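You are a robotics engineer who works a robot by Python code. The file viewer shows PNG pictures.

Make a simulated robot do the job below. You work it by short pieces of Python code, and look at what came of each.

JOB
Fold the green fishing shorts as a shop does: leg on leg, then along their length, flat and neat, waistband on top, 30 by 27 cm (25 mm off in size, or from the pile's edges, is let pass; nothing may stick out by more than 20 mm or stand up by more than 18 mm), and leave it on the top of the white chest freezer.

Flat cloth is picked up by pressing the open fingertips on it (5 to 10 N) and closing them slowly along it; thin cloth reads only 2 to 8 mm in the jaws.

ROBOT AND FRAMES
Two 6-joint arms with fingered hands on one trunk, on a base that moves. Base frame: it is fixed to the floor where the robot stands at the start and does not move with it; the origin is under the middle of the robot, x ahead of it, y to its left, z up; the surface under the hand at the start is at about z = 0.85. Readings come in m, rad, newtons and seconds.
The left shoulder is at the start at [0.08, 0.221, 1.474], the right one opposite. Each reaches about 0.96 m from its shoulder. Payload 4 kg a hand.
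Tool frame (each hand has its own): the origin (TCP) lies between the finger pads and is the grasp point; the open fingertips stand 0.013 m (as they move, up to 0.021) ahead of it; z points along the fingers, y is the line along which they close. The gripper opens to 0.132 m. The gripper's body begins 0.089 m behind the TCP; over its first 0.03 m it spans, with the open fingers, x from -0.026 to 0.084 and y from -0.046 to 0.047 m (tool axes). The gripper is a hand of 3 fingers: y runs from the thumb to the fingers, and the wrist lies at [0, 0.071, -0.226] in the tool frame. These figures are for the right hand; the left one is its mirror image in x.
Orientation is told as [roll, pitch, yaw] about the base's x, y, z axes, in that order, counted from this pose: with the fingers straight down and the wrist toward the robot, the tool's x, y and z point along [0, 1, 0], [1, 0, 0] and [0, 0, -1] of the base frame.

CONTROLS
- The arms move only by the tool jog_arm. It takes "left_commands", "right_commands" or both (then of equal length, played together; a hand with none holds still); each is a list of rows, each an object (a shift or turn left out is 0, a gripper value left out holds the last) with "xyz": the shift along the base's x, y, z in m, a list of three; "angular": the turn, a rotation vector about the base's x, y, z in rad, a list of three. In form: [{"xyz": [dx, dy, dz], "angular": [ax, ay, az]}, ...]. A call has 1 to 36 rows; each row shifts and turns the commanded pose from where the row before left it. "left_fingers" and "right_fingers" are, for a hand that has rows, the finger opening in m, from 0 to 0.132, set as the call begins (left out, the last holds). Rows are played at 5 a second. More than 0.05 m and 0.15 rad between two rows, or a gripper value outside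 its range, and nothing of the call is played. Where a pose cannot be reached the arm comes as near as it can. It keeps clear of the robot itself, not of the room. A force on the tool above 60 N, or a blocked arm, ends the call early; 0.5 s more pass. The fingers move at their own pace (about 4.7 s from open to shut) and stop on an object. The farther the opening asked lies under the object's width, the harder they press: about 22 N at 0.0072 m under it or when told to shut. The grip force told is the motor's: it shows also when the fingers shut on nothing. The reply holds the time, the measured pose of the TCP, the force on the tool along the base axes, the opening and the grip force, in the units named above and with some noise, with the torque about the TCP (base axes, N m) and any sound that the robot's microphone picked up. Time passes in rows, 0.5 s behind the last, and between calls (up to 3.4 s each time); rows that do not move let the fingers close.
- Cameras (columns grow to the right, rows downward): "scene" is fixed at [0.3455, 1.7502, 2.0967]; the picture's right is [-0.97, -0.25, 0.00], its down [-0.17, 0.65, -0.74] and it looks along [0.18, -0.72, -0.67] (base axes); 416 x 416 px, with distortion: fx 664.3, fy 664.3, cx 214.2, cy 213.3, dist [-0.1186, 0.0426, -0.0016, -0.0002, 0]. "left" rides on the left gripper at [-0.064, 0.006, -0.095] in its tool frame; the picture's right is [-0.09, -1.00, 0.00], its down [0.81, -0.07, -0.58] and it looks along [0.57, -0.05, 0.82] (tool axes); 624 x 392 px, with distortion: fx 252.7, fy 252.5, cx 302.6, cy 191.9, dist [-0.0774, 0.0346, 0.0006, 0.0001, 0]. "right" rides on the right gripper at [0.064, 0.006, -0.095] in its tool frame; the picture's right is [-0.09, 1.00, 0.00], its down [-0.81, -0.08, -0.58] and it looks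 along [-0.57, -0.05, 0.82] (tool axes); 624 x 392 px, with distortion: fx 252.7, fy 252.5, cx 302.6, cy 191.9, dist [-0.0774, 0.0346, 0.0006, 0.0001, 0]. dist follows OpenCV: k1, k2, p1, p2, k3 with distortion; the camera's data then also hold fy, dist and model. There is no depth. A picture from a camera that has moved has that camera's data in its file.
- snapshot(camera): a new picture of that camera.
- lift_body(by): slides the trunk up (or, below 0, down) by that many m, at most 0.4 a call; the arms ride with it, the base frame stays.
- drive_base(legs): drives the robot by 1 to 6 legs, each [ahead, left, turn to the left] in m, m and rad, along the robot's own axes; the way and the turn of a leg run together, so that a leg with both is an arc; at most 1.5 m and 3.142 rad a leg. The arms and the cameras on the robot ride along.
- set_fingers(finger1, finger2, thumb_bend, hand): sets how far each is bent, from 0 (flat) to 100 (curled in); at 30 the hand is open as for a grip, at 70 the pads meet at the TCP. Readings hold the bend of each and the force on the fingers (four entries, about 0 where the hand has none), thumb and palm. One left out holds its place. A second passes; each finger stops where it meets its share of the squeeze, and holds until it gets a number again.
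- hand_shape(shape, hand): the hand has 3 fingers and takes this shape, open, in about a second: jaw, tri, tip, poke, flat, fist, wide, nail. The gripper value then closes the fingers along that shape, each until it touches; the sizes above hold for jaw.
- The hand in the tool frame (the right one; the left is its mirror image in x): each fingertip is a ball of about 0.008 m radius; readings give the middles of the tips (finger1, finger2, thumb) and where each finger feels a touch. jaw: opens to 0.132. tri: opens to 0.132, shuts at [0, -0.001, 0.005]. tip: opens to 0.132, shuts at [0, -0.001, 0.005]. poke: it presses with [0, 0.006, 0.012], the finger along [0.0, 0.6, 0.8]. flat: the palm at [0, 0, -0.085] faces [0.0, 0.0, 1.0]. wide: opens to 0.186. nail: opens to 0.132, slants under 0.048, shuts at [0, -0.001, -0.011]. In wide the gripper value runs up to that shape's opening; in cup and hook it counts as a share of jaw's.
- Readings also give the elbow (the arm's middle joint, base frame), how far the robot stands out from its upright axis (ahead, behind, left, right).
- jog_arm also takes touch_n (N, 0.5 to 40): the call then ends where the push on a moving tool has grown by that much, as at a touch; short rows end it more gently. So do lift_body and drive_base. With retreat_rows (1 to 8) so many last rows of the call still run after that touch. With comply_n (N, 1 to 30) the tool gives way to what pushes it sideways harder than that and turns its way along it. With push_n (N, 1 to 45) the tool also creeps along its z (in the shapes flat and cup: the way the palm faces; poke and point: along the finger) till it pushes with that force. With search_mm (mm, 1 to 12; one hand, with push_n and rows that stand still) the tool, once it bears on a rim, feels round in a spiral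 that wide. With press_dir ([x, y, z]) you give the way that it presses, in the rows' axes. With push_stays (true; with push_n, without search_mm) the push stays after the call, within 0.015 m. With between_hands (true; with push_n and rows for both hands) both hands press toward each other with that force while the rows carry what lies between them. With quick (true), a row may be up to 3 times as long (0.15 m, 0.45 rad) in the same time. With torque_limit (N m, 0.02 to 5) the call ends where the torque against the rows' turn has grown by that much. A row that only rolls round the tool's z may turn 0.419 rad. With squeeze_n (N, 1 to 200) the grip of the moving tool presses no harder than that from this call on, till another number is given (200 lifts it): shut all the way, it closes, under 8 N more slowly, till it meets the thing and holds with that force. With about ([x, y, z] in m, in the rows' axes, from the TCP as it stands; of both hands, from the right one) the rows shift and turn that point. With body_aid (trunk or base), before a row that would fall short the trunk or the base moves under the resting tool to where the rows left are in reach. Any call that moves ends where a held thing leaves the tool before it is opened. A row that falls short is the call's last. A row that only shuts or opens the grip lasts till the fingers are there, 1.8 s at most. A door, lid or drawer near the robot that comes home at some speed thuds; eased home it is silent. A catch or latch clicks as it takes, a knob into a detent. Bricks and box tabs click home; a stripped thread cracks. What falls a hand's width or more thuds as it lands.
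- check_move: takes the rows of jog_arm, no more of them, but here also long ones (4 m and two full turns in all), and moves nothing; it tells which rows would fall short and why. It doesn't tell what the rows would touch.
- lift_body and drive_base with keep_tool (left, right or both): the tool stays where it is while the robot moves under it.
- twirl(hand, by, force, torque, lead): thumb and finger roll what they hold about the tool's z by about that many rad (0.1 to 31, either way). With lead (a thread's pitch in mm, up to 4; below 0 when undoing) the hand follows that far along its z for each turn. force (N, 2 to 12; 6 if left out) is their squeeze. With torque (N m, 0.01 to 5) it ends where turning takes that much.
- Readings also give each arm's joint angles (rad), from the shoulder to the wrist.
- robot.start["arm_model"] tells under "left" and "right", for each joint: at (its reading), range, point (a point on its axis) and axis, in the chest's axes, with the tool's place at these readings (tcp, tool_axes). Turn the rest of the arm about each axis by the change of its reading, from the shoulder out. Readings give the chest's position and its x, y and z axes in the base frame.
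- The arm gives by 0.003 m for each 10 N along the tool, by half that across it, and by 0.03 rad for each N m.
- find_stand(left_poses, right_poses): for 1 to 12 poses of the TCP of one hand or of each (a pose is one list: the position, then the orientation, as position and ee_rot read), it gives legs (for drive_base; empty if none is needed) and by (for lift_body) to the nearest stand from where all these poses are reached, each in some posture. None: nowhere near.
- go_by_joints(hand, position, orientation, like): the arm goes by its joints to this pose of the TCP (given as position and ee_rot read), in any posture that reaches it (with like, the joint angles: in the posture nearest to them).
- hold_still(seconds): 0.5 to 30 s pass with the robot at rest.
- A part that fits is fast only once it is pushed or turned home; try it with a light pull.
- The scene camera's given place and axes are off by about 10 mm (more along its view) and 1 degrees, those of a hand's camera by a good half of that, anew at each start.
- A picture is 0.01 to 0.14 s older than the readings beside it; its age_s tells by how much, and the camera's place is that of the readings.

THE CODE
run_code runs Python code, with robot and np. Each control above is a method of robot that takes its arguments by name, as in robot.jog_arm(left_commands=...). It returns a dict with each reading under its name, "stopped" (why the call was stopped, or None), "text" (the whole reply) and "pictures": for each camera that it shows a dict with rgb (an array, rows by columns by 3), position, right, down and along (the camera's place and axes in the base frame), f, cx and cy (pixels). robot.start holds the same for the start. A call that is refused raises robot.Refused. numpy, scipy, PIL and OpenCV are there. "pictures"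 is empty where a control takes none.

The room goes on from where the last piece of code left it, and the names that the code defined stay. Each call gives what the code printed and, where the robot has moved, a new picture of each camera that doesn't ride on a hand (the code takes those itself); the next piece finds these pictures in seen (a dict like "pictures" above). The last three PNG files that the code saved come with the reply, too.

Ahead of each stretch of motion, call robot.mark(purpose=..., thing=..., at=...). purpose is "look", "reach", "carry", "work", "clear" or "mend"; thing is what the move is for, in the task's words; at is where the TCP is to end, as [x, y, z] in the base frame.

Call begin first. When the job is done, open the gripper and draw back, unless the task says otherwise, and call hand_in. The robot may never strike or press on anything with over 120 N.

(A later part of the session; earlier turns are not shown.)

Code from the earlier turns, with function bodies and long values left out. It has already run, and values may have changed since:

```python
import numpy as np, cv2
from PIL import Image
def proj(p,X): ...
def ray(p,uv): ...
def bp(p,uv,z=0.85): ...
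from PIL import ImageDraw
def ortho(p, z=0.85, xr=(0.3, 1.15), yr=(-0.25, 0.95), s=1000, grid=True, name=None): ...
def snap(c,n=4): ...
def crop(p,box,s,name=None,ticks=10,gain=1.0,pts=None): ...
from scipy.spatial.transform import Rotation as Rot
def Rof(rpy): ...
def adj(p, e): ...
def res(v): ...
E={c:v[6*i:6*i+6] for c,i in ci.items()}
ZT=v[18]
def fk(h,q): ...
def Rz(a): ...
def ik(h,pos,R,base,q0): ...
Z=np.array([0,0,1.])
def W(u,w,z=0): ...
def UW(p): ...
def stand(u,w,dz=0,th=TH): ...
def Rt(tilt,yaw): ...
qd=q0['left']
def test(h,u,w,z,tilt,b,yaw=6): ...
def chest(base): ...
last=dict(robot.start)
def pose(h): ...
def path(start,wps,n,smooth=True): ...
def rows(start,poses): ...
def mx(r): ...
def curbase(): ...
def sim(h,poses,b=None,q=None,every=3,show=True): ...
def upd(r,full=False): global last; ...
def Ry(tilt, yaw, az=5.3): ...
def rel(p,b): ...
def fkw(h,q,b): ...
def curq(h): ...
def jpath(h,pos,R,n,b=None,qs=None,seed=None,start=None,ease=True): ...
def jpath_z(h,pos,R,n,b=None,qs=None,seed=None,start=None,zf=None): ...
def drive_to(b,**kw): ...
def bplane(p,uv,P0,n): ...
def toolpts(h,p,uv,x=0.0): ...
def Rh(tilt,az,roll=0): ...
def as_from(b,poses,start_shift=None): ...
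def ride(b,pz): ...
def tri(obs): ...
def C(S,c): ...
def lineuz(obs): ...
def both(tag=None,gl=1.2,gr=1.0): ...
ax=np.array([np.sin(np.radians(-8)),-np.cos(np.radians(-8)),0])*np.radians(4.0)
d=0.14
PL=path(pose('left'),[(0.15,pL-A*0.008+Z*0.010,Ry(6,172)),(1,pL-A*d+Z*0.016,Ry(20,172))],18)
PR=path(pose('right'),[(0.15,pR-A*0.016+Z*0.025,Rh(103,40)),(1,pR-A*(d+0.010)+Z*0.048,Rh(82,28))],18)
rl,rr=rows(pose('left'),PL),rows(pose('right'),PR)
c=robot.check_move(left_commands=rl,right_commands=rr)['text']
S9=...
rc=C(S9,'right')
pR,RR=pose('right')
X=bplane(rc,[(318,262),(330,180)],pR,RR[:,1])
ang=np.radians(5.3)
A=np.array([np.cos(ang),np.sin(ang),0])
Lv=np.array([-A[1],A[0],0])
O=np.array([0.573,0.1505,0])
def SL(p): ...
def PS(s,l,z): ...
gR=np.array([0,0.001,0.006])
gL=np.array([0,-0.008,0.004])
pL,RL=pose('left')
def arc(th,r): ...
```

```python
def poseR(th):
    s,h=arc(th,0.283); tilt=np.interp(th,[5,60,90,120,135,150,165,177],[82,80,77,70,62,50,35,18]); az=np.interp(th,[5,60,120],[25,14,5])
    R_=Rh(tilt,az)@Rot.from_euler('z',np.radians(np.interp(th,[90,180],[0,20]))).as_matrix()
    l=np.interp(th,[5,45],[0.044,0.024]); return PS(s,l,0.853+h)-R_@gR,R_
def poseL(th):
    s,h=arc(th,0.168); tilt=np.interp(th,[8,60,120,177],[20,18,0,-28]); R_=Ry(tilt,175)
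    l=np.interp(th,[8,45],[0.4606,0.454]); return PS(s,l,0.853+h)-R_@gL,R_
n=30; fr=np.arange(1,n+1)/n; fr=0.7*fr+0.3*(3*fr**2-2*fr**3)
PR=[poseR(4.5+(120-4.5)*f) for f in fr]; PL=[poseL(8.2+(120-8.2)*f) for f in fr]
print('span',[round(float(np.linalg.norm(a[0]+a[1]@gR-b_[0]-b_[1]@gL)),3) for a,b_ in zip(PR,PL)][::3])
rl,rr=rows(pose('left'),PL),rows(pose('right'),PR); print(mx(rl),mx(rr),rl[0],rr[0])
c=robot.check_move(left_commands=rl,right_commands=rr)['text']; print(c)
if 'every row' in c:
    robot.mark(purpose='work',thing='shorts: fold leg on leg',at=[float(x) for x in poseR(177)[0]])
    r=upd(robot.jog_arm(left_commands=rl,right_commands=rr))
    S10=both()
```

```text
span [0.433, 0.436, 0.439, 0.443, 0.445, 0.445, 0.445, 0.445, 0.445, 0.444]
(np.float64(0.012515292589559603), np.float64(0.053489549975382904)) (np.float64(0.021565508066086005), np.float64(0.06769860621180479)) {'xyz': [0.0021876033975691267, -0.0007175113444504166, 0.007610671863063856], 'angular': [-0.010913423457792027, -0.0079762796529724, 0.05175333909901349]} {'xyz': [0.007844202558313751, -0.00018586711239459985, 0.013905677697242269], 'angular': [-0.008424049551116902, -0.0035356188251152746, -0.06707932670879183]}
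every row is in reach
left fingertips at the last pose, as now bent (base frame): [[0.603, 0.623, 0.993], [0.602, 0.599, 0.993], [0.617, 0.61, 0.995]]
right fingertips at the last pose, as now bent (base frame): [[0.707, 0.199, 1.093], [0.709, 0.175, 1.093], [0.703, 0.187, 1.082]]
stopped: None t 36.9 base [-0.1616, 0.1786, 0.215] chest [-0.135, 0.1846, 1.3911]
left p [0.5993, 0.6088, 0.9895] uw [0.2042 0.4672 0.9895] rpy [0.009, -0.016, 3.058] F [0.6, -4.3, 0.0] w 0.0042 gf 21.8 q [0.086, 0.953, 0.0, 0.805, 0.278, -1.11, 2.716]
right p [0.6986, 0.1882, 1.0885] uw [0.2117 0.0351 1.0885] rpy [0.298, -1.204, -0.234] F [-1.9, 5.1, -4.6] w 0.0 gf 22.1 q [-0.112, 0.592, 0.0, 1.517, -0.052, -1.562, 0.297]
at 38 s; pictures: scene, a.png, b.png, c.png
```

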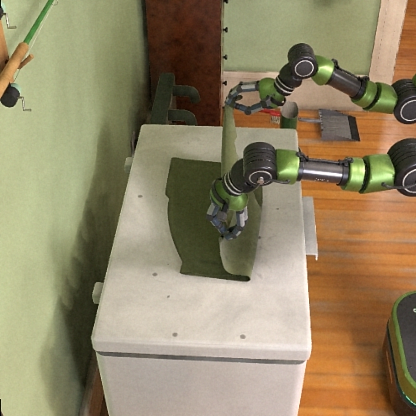

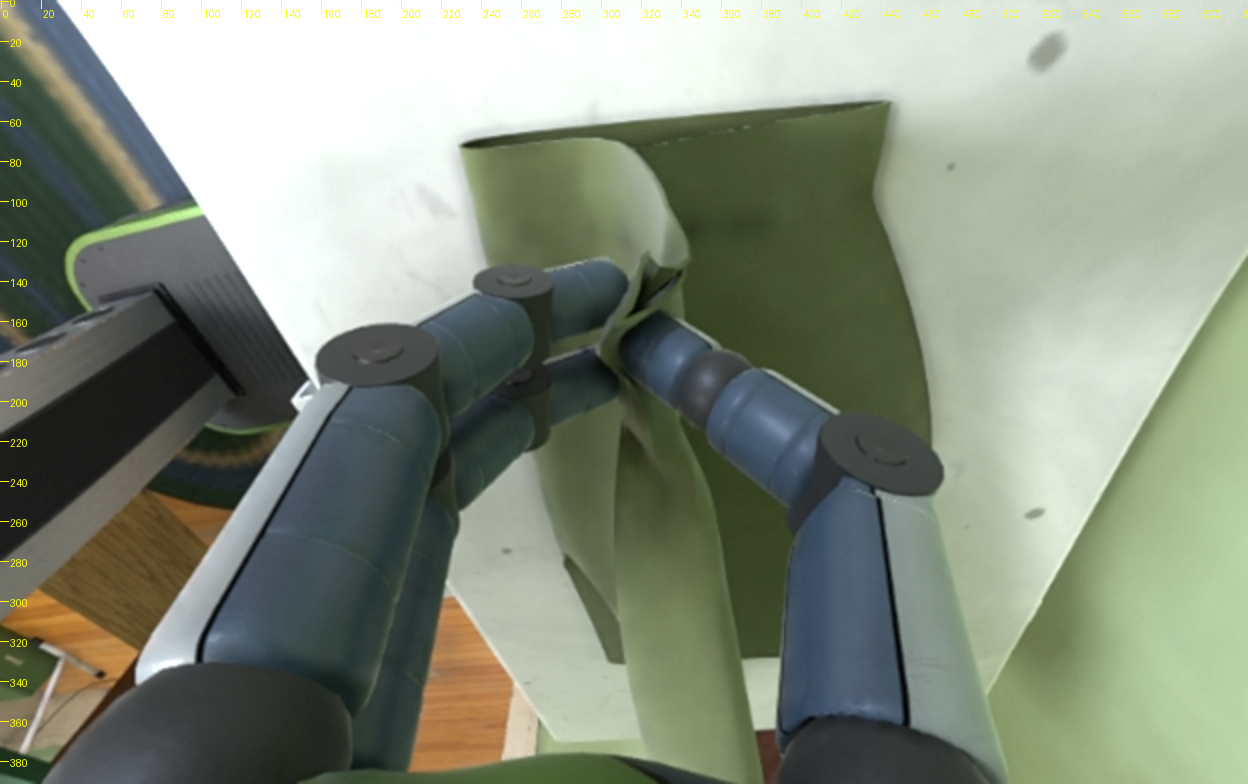

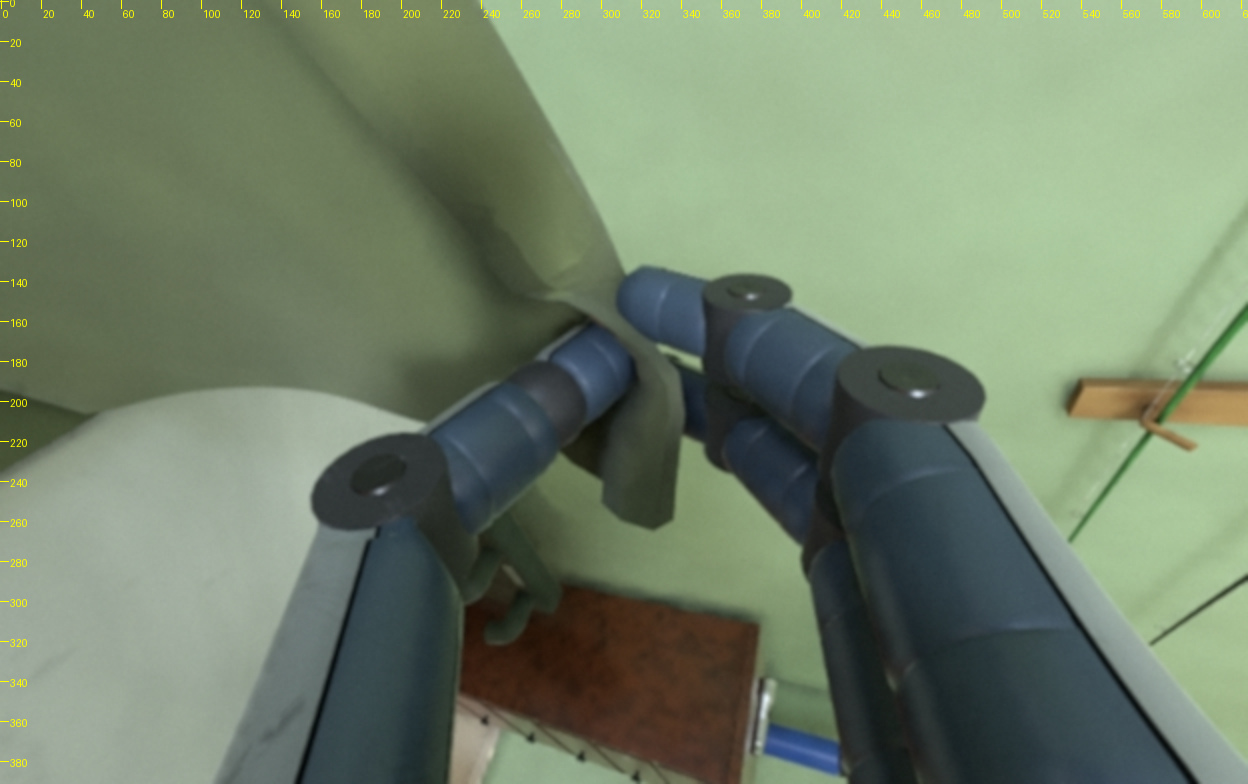

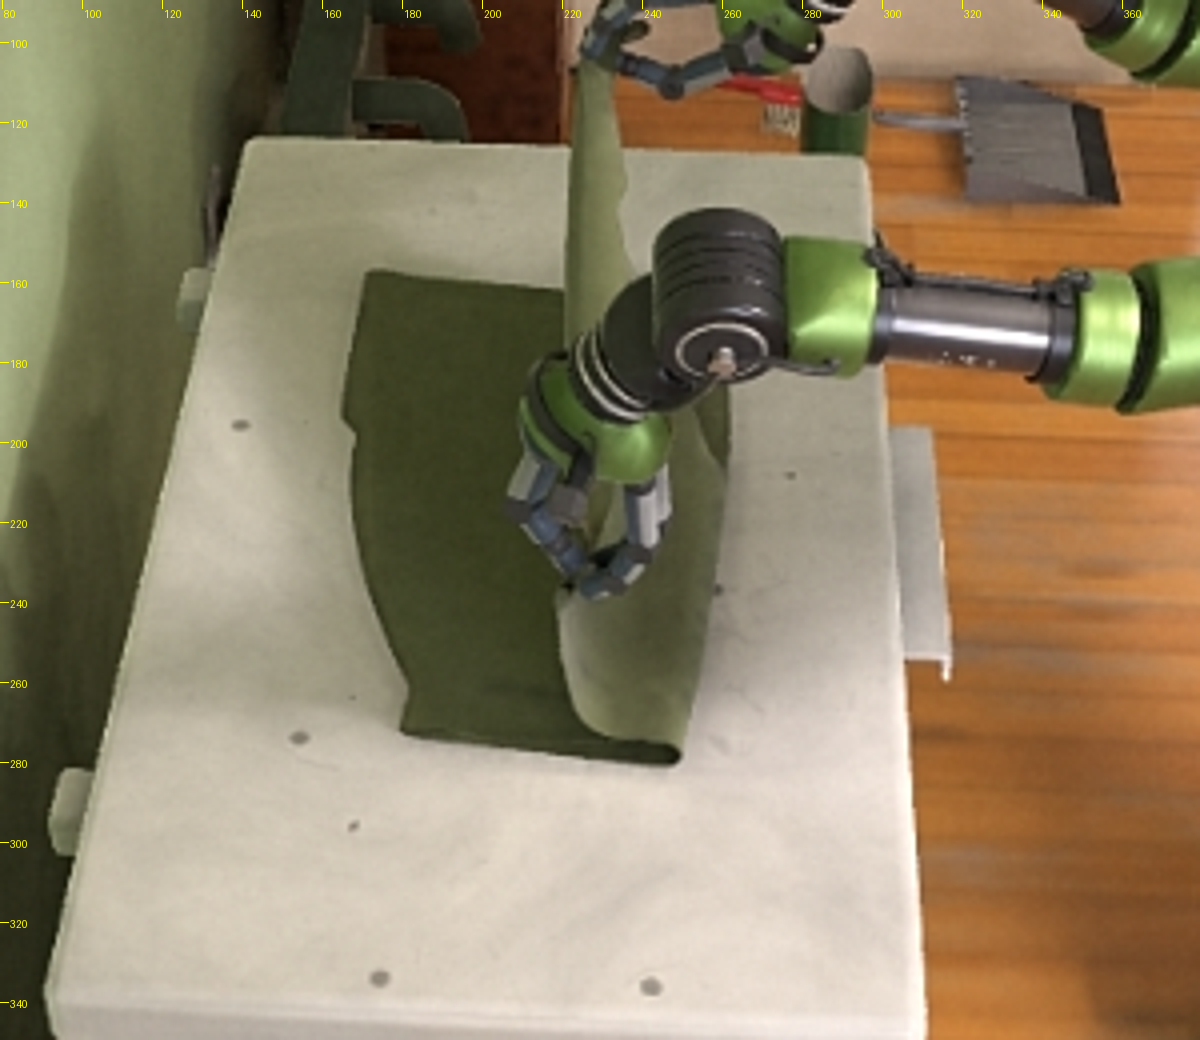

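```python
b=stand(-0.39,0.205,-0.085)
for h in ('left','right'): sim(h,[pose(h)],b=b)
r=drive_to(b,keep_tool='both')
S11=both()
print('pinch R',SL(pose('right')[0]+pose('right')[1]@gR),'L',SL(pose('left')[0]+pose('left')[1]@gL))
```

```text
left 0 [0.204 0.467 0.99 ] q [ 0.15  0.29  1.95  0.28 -1.59  2.8 ] err 0.000 marg 0.20 elb [-0.15  0.45  1.04] wr [0.14 0.49 1.22]
right 0 [0.212 0.035 1.088] q [-0.21  0.05  2.33 -0.11 -1.84  0.35] err 0.000 marg 0.17 elb [-0.24 -0.    1.02] wr [0.02 0.05 1.23]
leg [ 0.2408 -0.004 ] -0.00032450200469744117
stopped: None t 43.1 base [0.0765, 0.2292, 0.215] chest [0.0754, 0.2277, 1.3892]
left p [0.6002, 0.6101, 0.9963] uw [0.2054 0.4682 0.9963] rpy [-0.002, 0.003, 3.052] F [0.3, -3.9, 0.3] w 0.0042 gf 21.9 q [0.136, 0.325, 0.0, 1.897, 0.278, -1.567, 2.793]
right p [0.6956, 0.1873, 1.0878] uw [0.2085 0.0348 1.0878] rpy [0.297, -1.204, -0.236] F [-0.8, 4.9, -4.4] w 0.0 gf 21.8 q [-0.197, 0.079, 0.0, 2.272, -0.098, -1.826, 0.347]
pinch R [0.1315 0.0251 1.0867] L [0.0774 0.4537 0.9923]
at 43 s; pictures: scene, a.png, b.png, c.png
```

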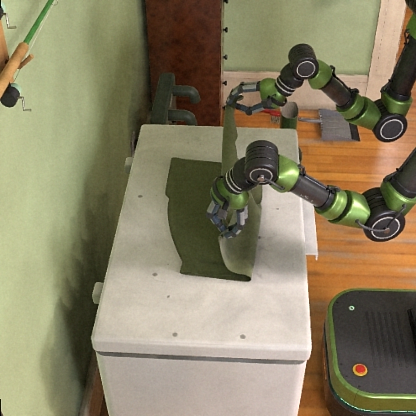

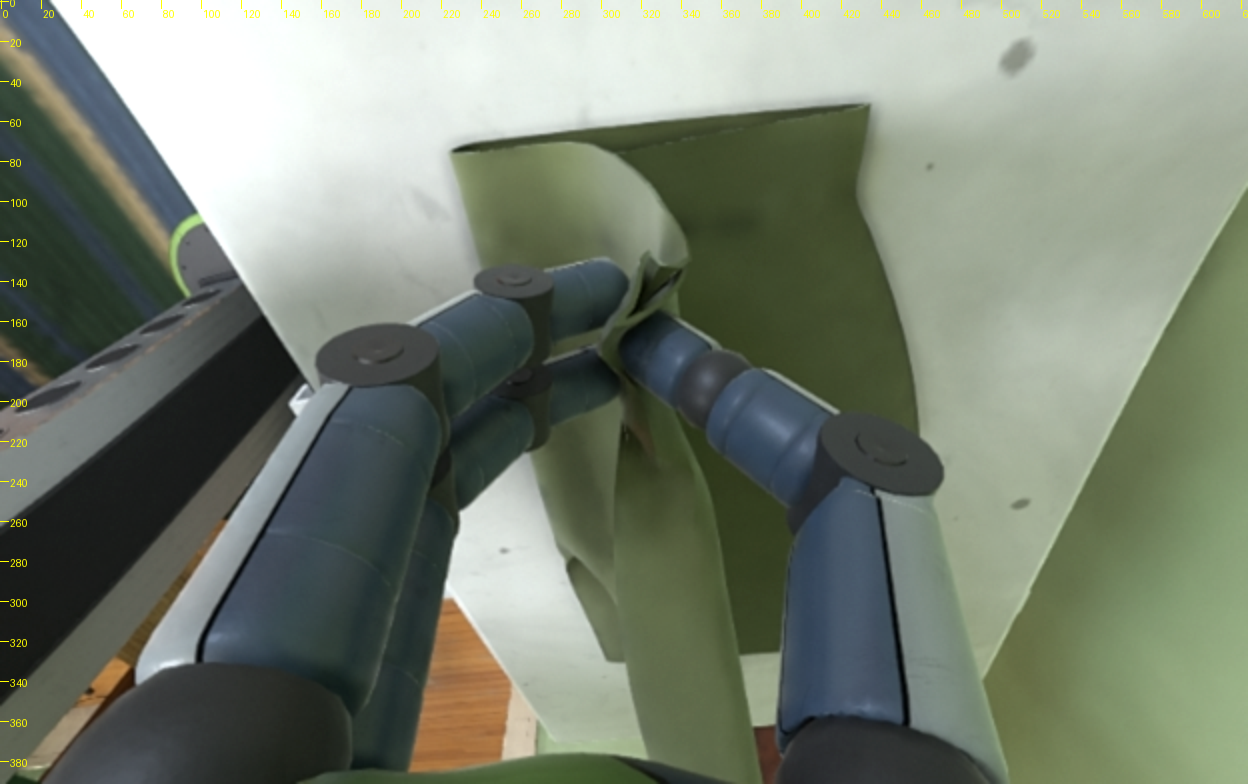

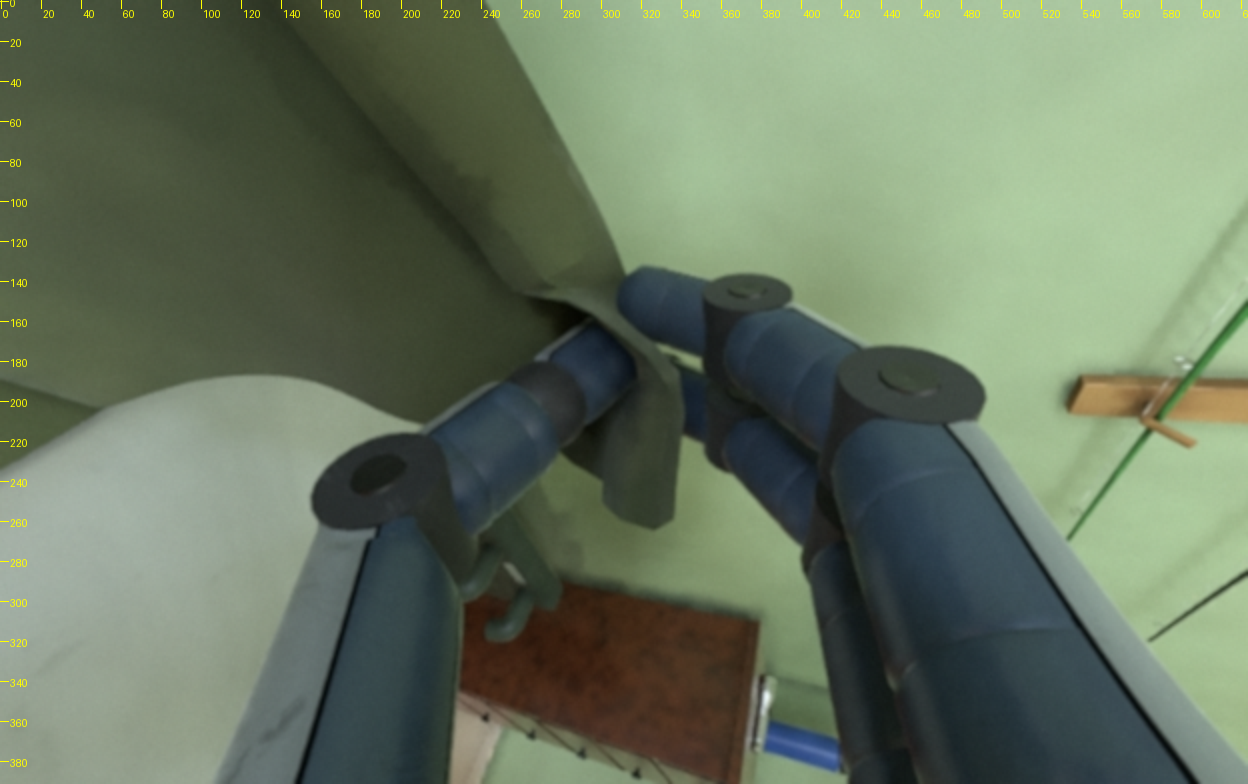

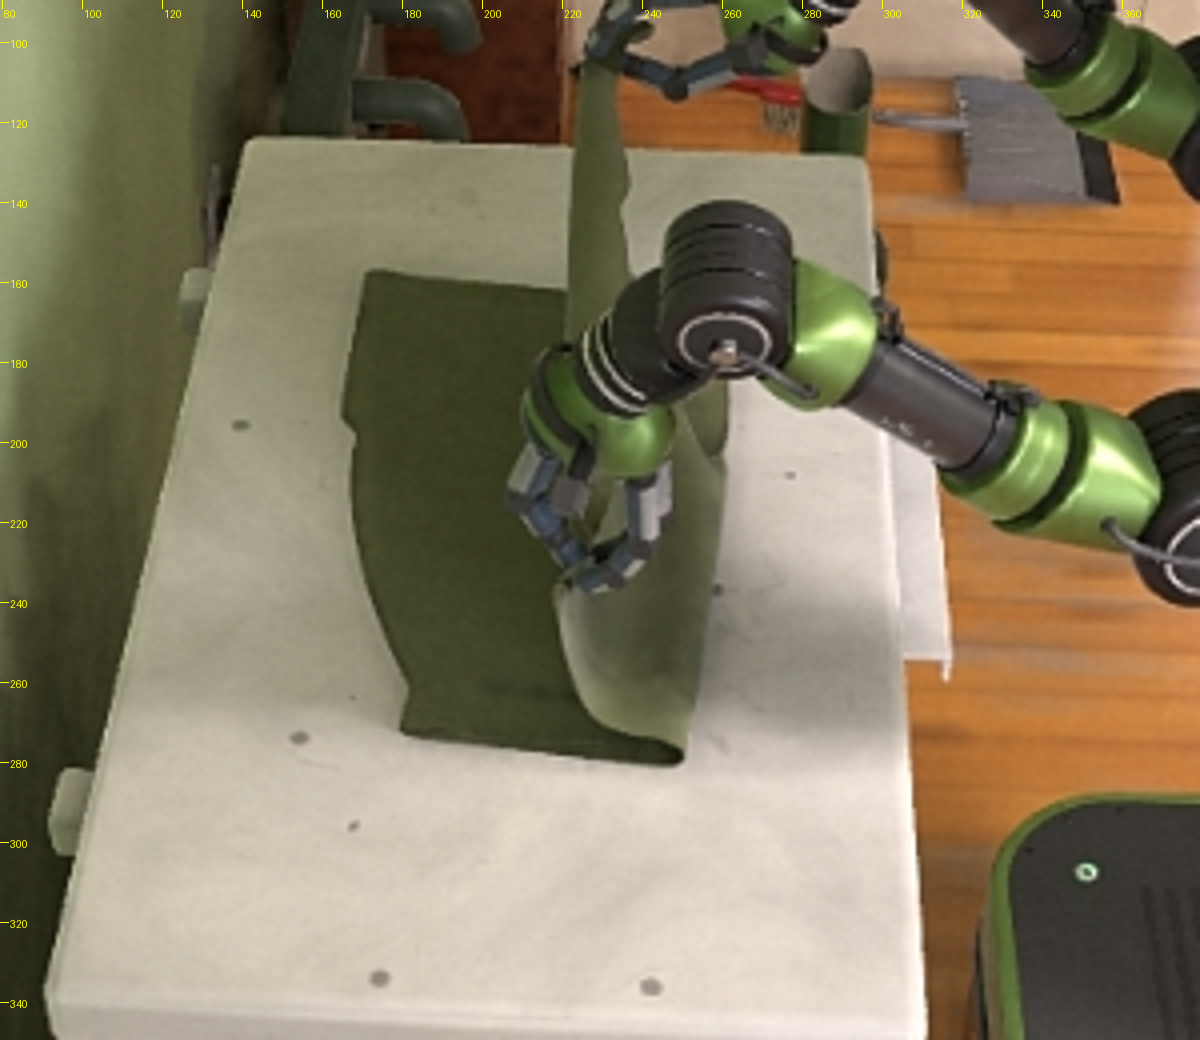

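```python
def poseR(th):
    s,h=arc(th,0.281); tilt=np.interp(th,[120,135,150,165,177],[70,62,50,33,18]); az=5
    R_=Rh(tilt,az)@Rot.from_euler('z',np.radians(np.interp(th,[90,180],[0,20]))).as_matrix()
    l=np.interp(th,[120,135],[0.025,0.028]); return PS(s,l,0.853+h)-R_@gR,R_
def poseL(th):
    s,h=arc(th,0.166); tilt=np.interp(th,[120,150,177],[0,-18,-30]); R_=Ry(tilt,175)
    l=np.interp(th,[120,135],[0.4537,0.453]); return PS(s,l,0.855+h)-R_@gL,R_
n=18; fr=np.arange(1,n+1)/n; fr=0.7*fr+0.3*(3*fr**2-2*fr**3)
PR=[poseR(120+(170-120)*f) for f in fr]; PL=[poseL(120+(167-120)*f) for f in fr]
rl,rr=rows(pose('left'),PL),rows(pose('right'),PR); print(mx(rl),mx(rr),rl[0],rr[0])
print(SL(PR[-1][0]+PR[-1][1]@gR),SL(PL[-1][0]+PL[-1][1]@gL))
c=robot.check_move(left_commands=rl,right_commands=rr)['text']; print(c)
if 'every row' in c:
    r=upd(robot.jog_arm(left_commands=rl,right_commands=rr))
    S12=both()
    print('pinch R',SL(pose('right')[0]+pose('right')[1]@gR),'L',SL(pose('left')[0]+pose('left')[1]@gL))
```

```text
(np.float64(0.00820315233299205), np.float64(0.031394379261182076)) (np.float64(0.01476033088498996), np.float64(0.06242015786134647)) {'xyz': [0.006516069069464336, 0.0005207828080052712, -0.002691226205824848], 'angular': [-0.003593160759945043, 0.023536615312896973, 0.002337721944646895]} {'xyz': [0.010925322181351116, 0.0012674722556751394, -0.006328194368488527], 'angular': [0.010074921623221017, 0.01929451654326091, 0.002070524246747204]}
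[0.2712 0.028  0.9008] [0.1575 0.453  0.8914]
every row is in reach
left fingertips at the last pose, as now bent (base frame): [[0.682, 0.628, 0.894], [0.681, 0.604, 0.897], [0.695, 0.615, 0.892]]
right fingertips at the last pose, as now bent (base frame): [[0.849, 0.213, 0.906], [0.845, 0.189, 0.902], [0.836, 0.204, 0.901]]
stopped: None t 47.5 base [0.0764, 0.2292, 0.215] chest [0.0779, 0.228, 1.3891]
left p [0.6835, 0.6163, 0.8979] uw [0.2881 0.4565 0.8979] rpy [0.087, -0.44, 3.033] F [0.5, -2.4, 0.2] w 0.0042 gf 22.0 q [0.059, 0.773, 0.0, 0.871, 0.161, -1.422, 2.8]
right p [0.8374, 0.2034, 0.9054] uw [0.3505 0.0203 0.9054] rpy [0.157, -0.443, -0.26] F [-1.5, 2.9, -2.1] w 0.0 gf 22.1 q [-0.028, 0.698, 0.0, 1.025, 0.243, -1.881, 0.475]
pinch R [0.2717 0.0279 0.9005] L [0.1584 0.4522 0.8909]
at 48 s; pictures: scene, a.png, b.png, c.png
```

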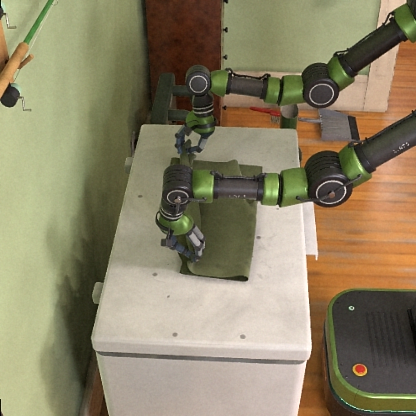

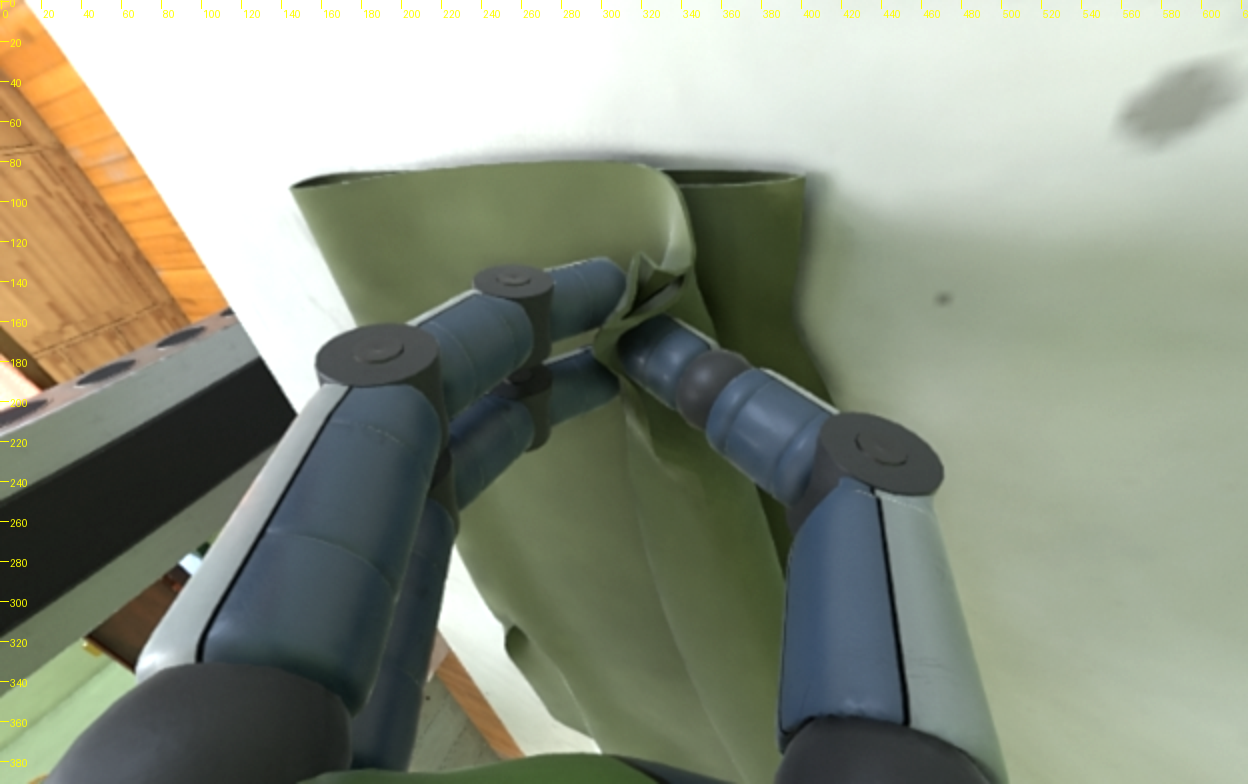

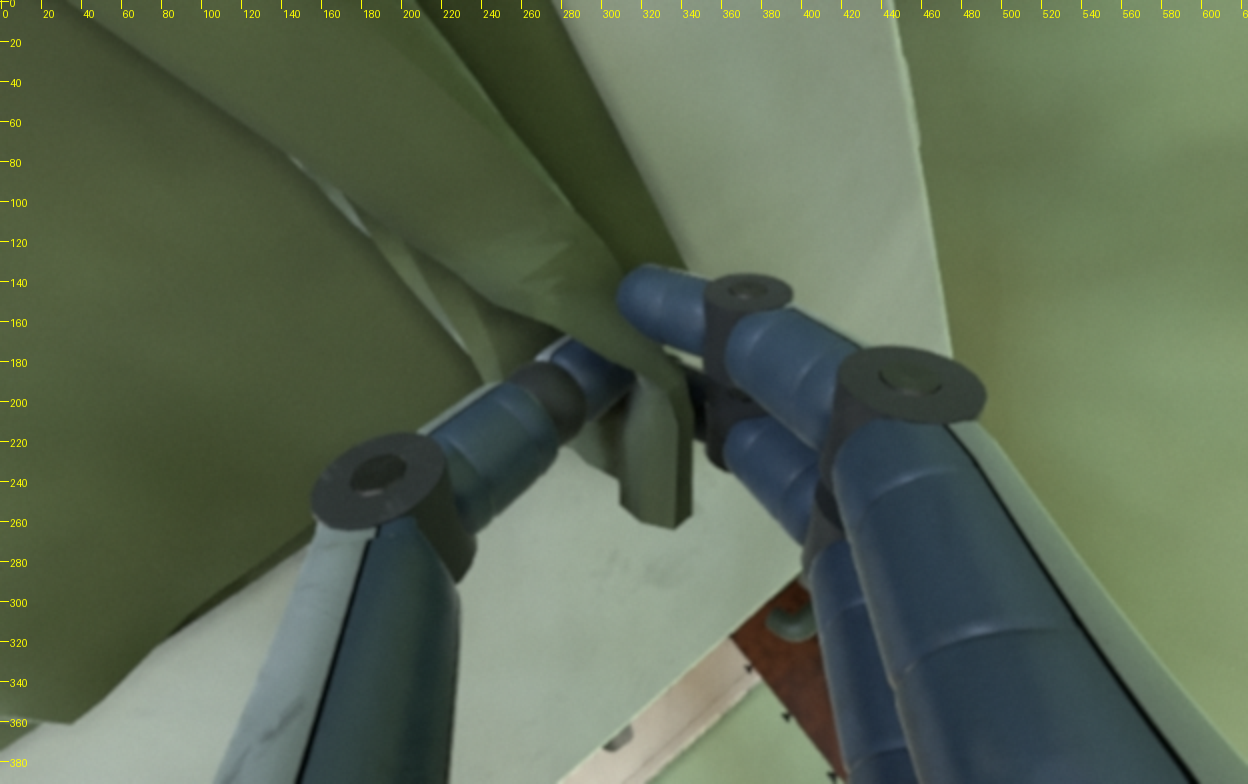

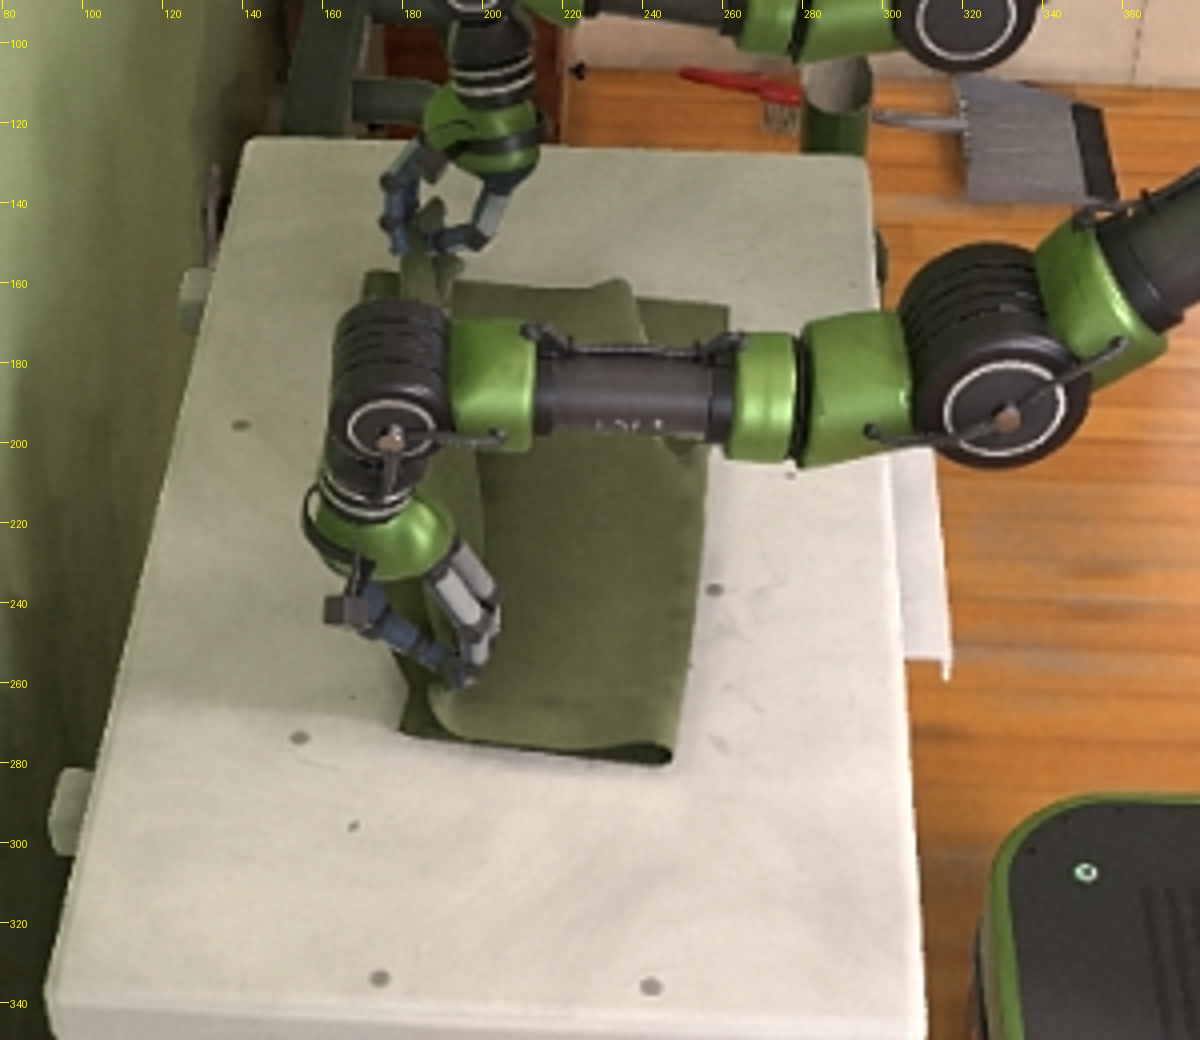

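```python
Sx=snap('scene',8)
crop(Sx,(160,135,280,225),10,'a.png',ticks=10,gain=1.6)
crop(S12['left'],(210,270,370,392),7,'b.png',ticks=10,gain=1.6)
def orthoSL(p,z=0.853,sr=(-0.08,0.40),lr=(-0.15,0.55),s=1700,name=None,gain=1.3,step=0.05):
    ss=np.arange(sr[1],sr[0],-1/s); ls=np.arange(lr[1],lr[0],-1/s); Lg,Sg=np.meshgrid(ls,ss)
    Wp=O+Sg[...,None]*A+Lg[...,None]*Lv+Z*z
    uv,d,r2=proj(p,Wp); uv[(d<=0)|(r2>3.2)]=-10
    im=cv2.remap(np.clip(p['rgb']*float(gain),0,255).astype('u1'),uv[...,0].astype('f4'),uv[...,1].astype('f4'),cv2.INTER_CUBIC)
    I=Image.fromarray(im); D=ImageDraw.Draw(I,'RGBA')
    for x in np.arange(np.ceil(sr[0]/step)*step,sr[1],step):
        v=(sr[1]-x)*s; D.line([(0,v),(I.width,v)],fill=(255,0,0,50)); D.text((2,v),f'{x:.2f}',fill=(0,0,255,255))
    for y in np.arange(np.ceil(lr[0]/step)*step,lr[1],step):
        u=(lr[1]-y)*s; D.line([(u,0),(u,I.height)],fill=(255,0,0,50)); D.text((u,2),f'{y:.2f}',fill=(0,0,255,255))
    if name: I.save(name)
    return I
crop(S12['right'],(0,200,260,392),5,'c.png',ticks=10,gain=1.8)
print(SL(bp(adj(Sx,E['scene']),[(261.5,165.5),(237,162),(247,279),(179.5,272),(171,157)],.855)))
print(SL(bp(C(S12,'right'),[(35,361),(0,358)],.865)))
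```

```text
[[ 0.0346  0.0004  0.855 ]
 [ 0.1103 -0.0032  0.855 ]
 [ 0.016   0.4702  0.855 ]
 [ 0.1877  0.477   0.855 ]
 [ 0.3136  0.0087  0.855 ]]
[[0.0978 0.0074 0.865 ]
 [0.0943 0.0199 0.865 ]]
at 48 s; pictures: a.png, b.png, c.png
```

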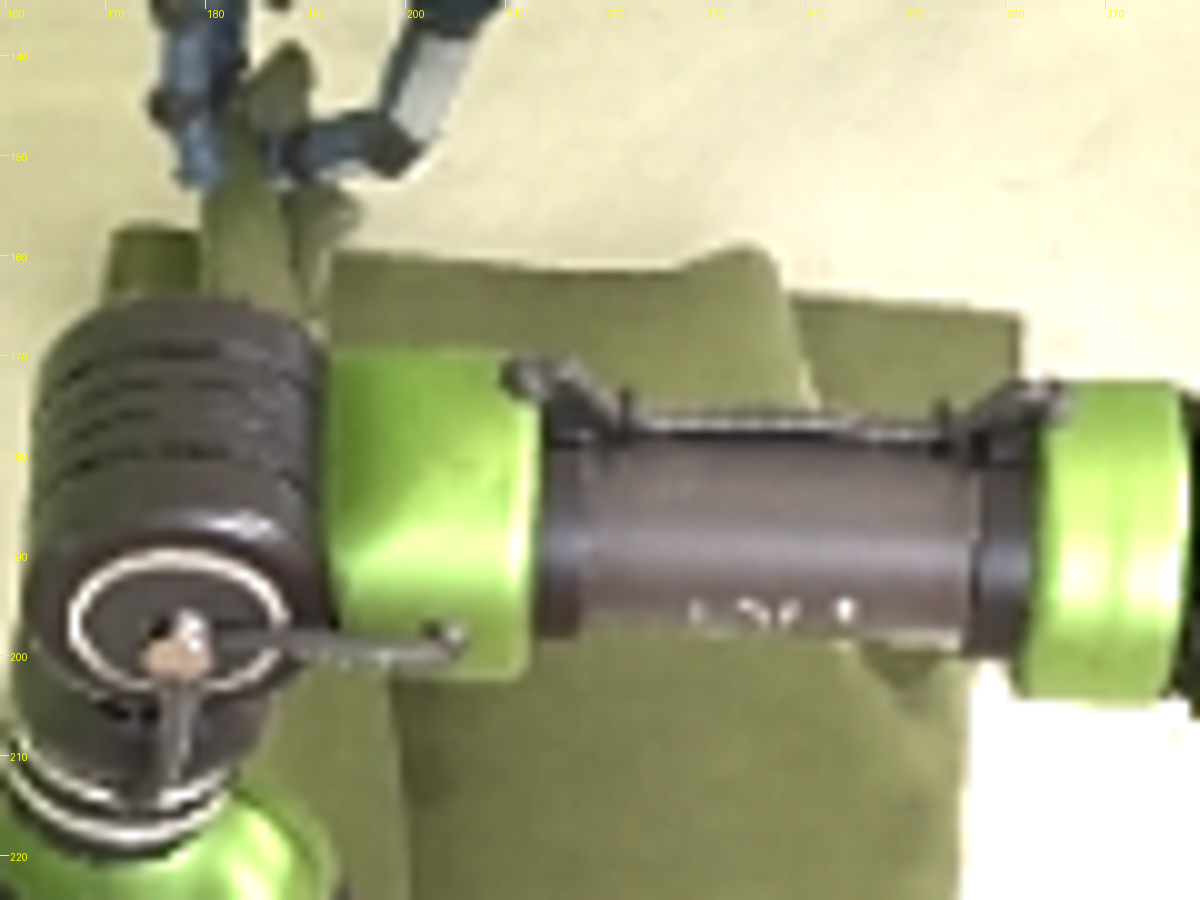

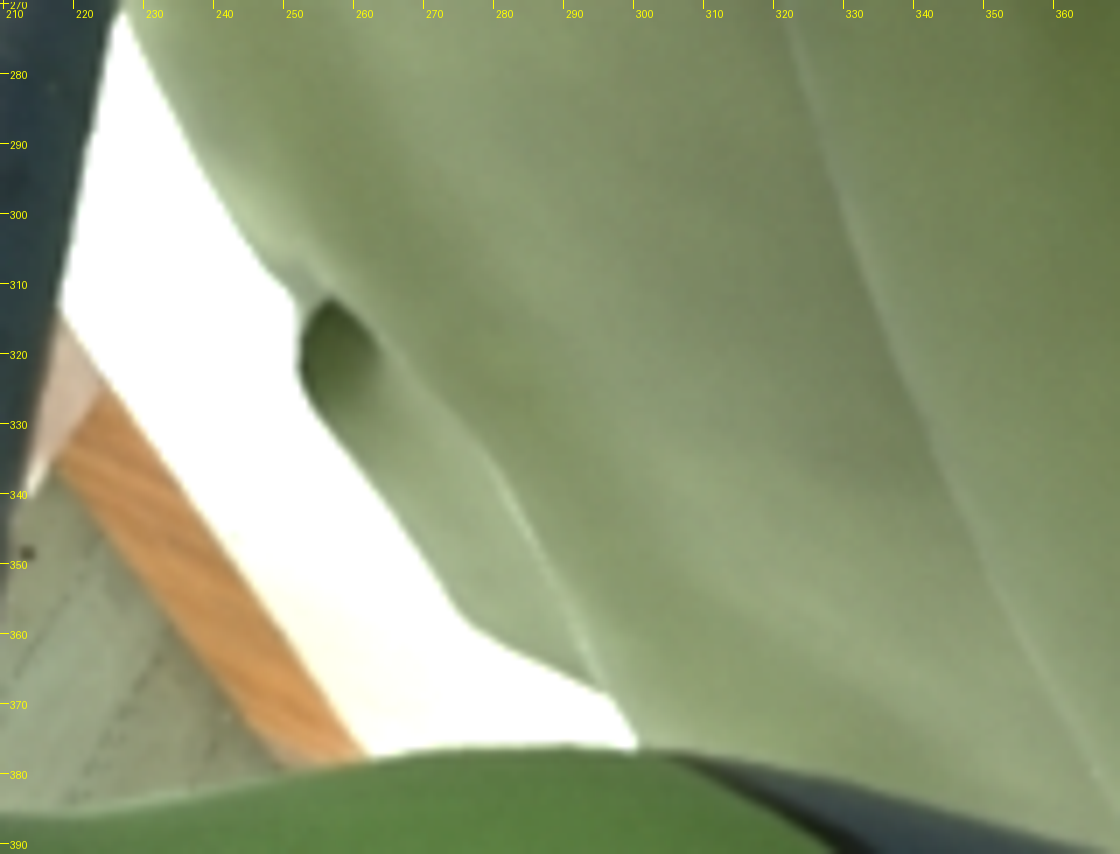

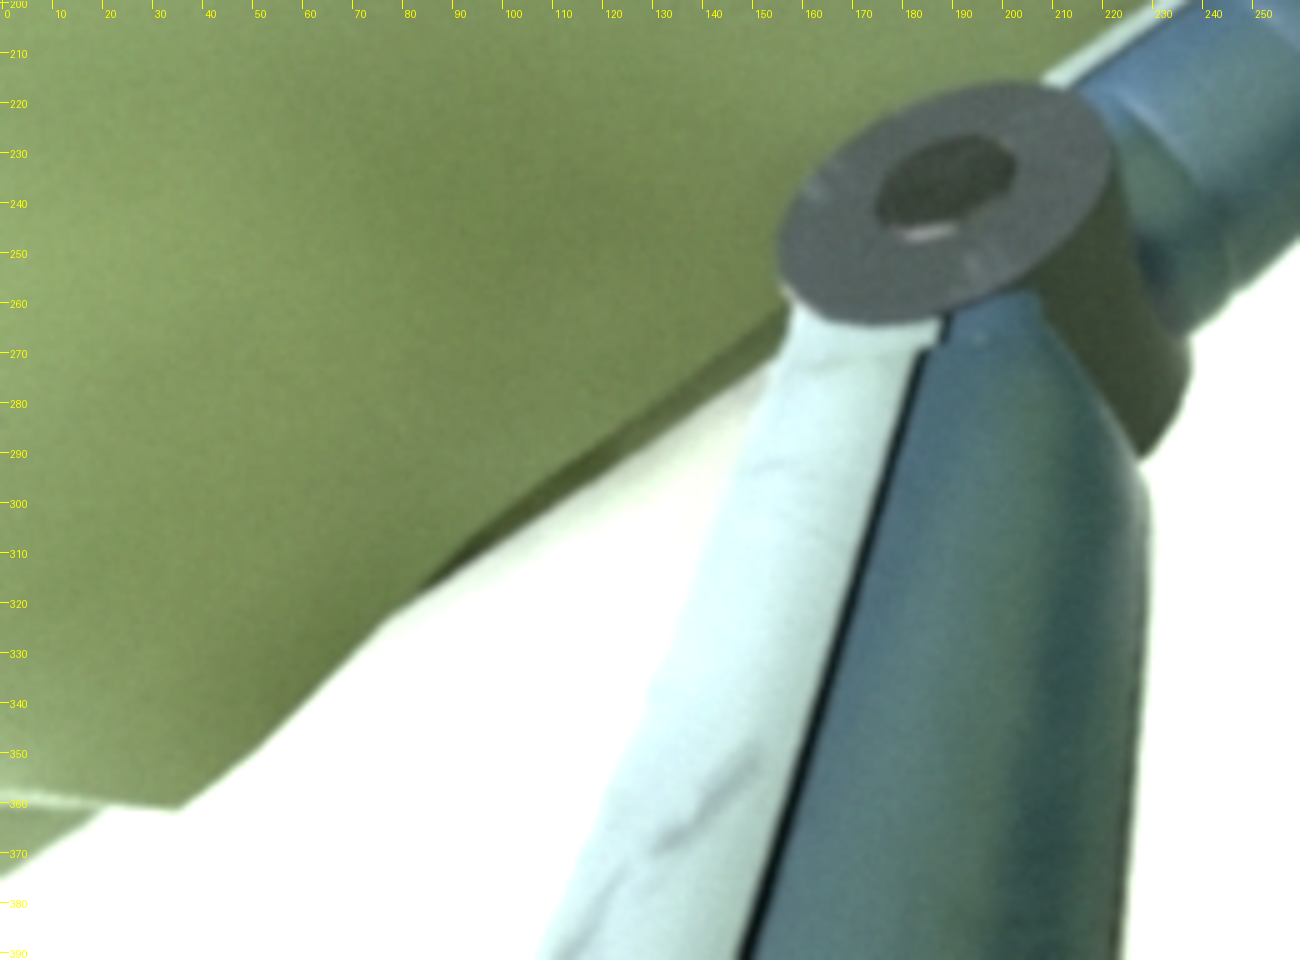

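```python
CH={}
def recal():
    b=curbase()
    for h in ('left','right'):
        t,R_,_,_=fk(h,curq(h)); p,Rw=pose(h); cR=Rw@R_.T; cp=p-cR@t
        CH[h]=(Rz(-b[2])@(cp-np.array([b[0],b[1],b[3]])),Rz(-b[2])@cR)
    print({h:(CH[h][0],Rot.from_matrix(CH[h][1]).as_rotvec()) for h in CH})
print(chest((0,0,0,0))[0],Rot.from_matrix(chest((0,0,0,0))[1]).as_rotvec(),last['chest axes'],last['chest position'])
recal()
```

```text
[0.051  0.0013 1.4768] [-0.0009  0.0346  0.    ] [[0.9769, 0.2138, -0.0039], [-0.2138, 0.9769, -0.0002], [0.0038, 0.001, 1.0]] [0.0779, 0.228, 1.3891]
{'left': (array([0.0273, 0.0003, 1.479 ]), array([-0.0001,  0.0238, -0.0003])), 'right': (array([ 0.0265, -0.0009,  1.4776]), array([-0.0013,  0.0223,  0.0021]))}
at 48 s; pictures: none, as the robot has not moved
```

```python
def chest(base):
    x,y,th,dz=base
    cp=(CH['left'][0]+CH['right'][0])/2; cR=Rot.from_matrix([CH['left'][1],CH['right'][1]]).mean().as_matrix()
    return Rz(th)@cp+np.array([x,y,dz]), Rz(th)@cR
b0=curbase(); print(b0)
for up in (0,0.04,0.07):
    b=(b0[0],b0[1],b0[2],b0[3]+up); print('up',up)
    for s,h in [(-0.01,0.28),(0.01,0.25),(0.08,0.265),(0.15,0.17),(0.23,0.09),(0.283,0.02)]:
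        okR=[]
        for tilt in range(0,105,5):
            R_=Rh(tilt,5)@Rot.from_euler('z',np.radians(np.interp(s,[0,.28],[0,20]))).as_matrix()
            q,e,m,_=ik('right',PS(s,0.025,0.853+h)-R_@gR,R_,b,qd)
            if e<0.001 and m>0.03: okR.append(tilt)
        print((s,h),okR[:1]+okR[-1:])
```

```text
(0.0764, 0.2292, 0.215, np.float64(-0.08699999999999997))
up 0
(-0.01, 0.28) []
(0.01, 0.25) [90, 100]
(0.08, 0.265) [70, 100]
(0.15, 0.17) [55, 100]
(0.23, 0.09) [40, 100]
(0.283, 0.02) [20, 100]
up 0.04
(-0.01, 0.28) [95, 100]
(0.01, 0.25) [65, 100]
(0.08, 0.265) [65, 100]
(0.15, 0.17) [50, 100]
(0.23, 0.09) [30, 100]
(0.283, 0.02) [25, 100]
up 0.07
(-0.01, 0.28) [80, 100]
(0.01, 0.25) [60, 100]
(0.08, 0.265) [65, 100]
(0.15, 0.17) [45, 100]
(0.23, 0.09) [5, 100]
(0.283, 0.02) [25, 100]
at 48 s; pictures: none, as the robot has not moved
```

```python
def RRs(tilt,roll,az=5): return Rh(tilt,az)@Rot.from_euler('z',np.radians(roll)).as_matrix()
def pr(s,l,h,tilt,roll): R_=RRs(tilt,roll); return PS(s,l,0.853+h)-R_@gR,R_
def pl(s,l,h,tilt): R_=Ry(tilt,175); return PS(s,l,0.853+h)-R_@gL,R_
def pin(): print('pinch R',SL(pose('right')[0]+pose('right')[1]@gR)-[0,0,.853],'L',SL(pose('left')[0]+pose('left')[1]@gL)-[0,0,.853])
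def go(PL,PR,**kw):
    a={}
    if PL is not None: a['left_commands']=rows(pose('left'),PL)
    if PR is not None: a['right_commands']=rows(pose('right'),PR)
    print([mx(v) for v in a.values()])
    c=robot.check_move(**a)['text']
    if 'every row is in reach' not in c: print(c); return False
    upd(robot.jog_arm(**a,**kw)); return True
PR=path(pose('right'),[(0.45,)+pr(0.21,0.028,0.135,52,14),(1,)+pr(0.095,0.027,0.2,72,6)],14)
PL=path(pose('left'),[(0.45,)+pl(0.122,0.452,0.075,-15),(1,)+pl(0.056,0.452,0.085,0)],14)
print('span',[round(float(np.linalg.norm(a[0]+a[1]@gR-b_[0]-b_[1]@gL)),3) for a,b_ in zip(PR,PL)][::2])
robot.mark(purpose='mend',thing='shorts: tucked-under inner hem corner of the upper leg',at=[float(x) for x in pr(0.283,0.026,0.02,28,20)[0]])
if go(PL,PR):
    upd(robot.lift_body(by=0.07)); pin(); recal()
    PR=path(pose('right'),[(1,)+pr(0.0,0.026,0.279,80,0)],8)
    PL=path(pose('left'),[(1,)+pl(0.015,0.452,0.16,8)],8)
    go(PL,PR); pin()
    S13=both()
```

```text
span [0.439, 0.438, 0.437, 0.437, 0.438, 0.439, 0.441]
[(np.float64(0.01008613111414927), np.float64(0.033999920493396105)), (np.float64(0.018336250293459973), np.float64(0.0705732419773618))]
stopped: None t 50.8 base [0.0764, 0.2292, 0.215] chest [0.0741, 0.2273, 1.3892]
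left p [0.5776, 0.6063, 0.9429] uw [0.1825 0.4693 0.9429] rpy [-0.002, 0.004, 3.056] F [0.1, -3.5, 0.5] w 0.0042 gf 22.0 q [0.147, 0.208, 0.0, 1.888, 0.284, -1.449, 2.754]
right p [0.6578, 0.1855, 1.0544] uw [0.1712 0.0411 1.0544] rpy [0.302, -1.237, -0.234] F [-0.5, 4.4, -4.5] w 0.0 gf 22.4 q [-0.248, -0.086, 0.0, 2.318, -0.134, -1.682, 0.386]
stopped: None t 52.2 base [0.0764, 0.2292, 0.215] chest [0.0751, 0.2275, 1.4598]
left p [0.5781, 0.6062, 1.012] uw [0.183  0.4691 1.012 ] rpy [0.0, 0.002, 3.056] F [0.2, -3.2, 0.0] w 0.0042 gf 21.8 q [0.147, 0.208, 0.0, 1.887, 0.284, -1.447, 2.752]
right p [0.6583, 0.1858, 1.1237] uw [0.1718 0.0413 1.1237] rpy [0.3, -1.237, -0.232] F [-0.6, 4.8, -4.4] w 0.0 gf 21.5 q [-0.248, -0.089, 0.0, 2.316, -0.136, -1.679, 0.386]
pinch R [0.0942 0.0271 0.2698] L [0.0551 0.4519 0.155 ]
{'left': (array([ 0.0241, -0.    ,  1.4786]), array([-0.0031,  0.0211,  0.0007])), 'right': (array([ 0.024 , -0.0001,  1.4779]), array([-0.0007,  0.0188,  0.0006]))}
[(np.float64(0.005088360251259709), np.float64(0.0172086112294197)), (np.float64(0.011832022271042976), np.float64(0.022095190431229678))]
stopped: None t 54.4 base [0.0764, 0.2292, 0.215] chest [0.074, 0.227, 1.4597]
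left p [0.5377, 0.6031, 1.0171] uw [0.1428 0.4747 1.0171] rpy [-0.025, 0.138, 3.054] F [-0.1, -3.3, 0.3] w 0.0042 gf 22.1 q [0.201, 0.033, 0.0, 2.082, 0.358, -1.353, 2.695]
right p [0.5645, 0.1764, 1.1327] uw [0.0781 0.0521 1.1327] rpy [-0.002, -1.398, 0.092] F [-0.6, 4.2, -4.6] w 0.0 gf 22.1 q [-0.476, -0.4, 0.0, 2.506, -0.375, -1.504, 0.51]
pinch R [0.     0.0266 0.2797] L [0.015  0.4525 0.1612]
at 55 s; pictures: scene, a.png, b.png, c.png
```

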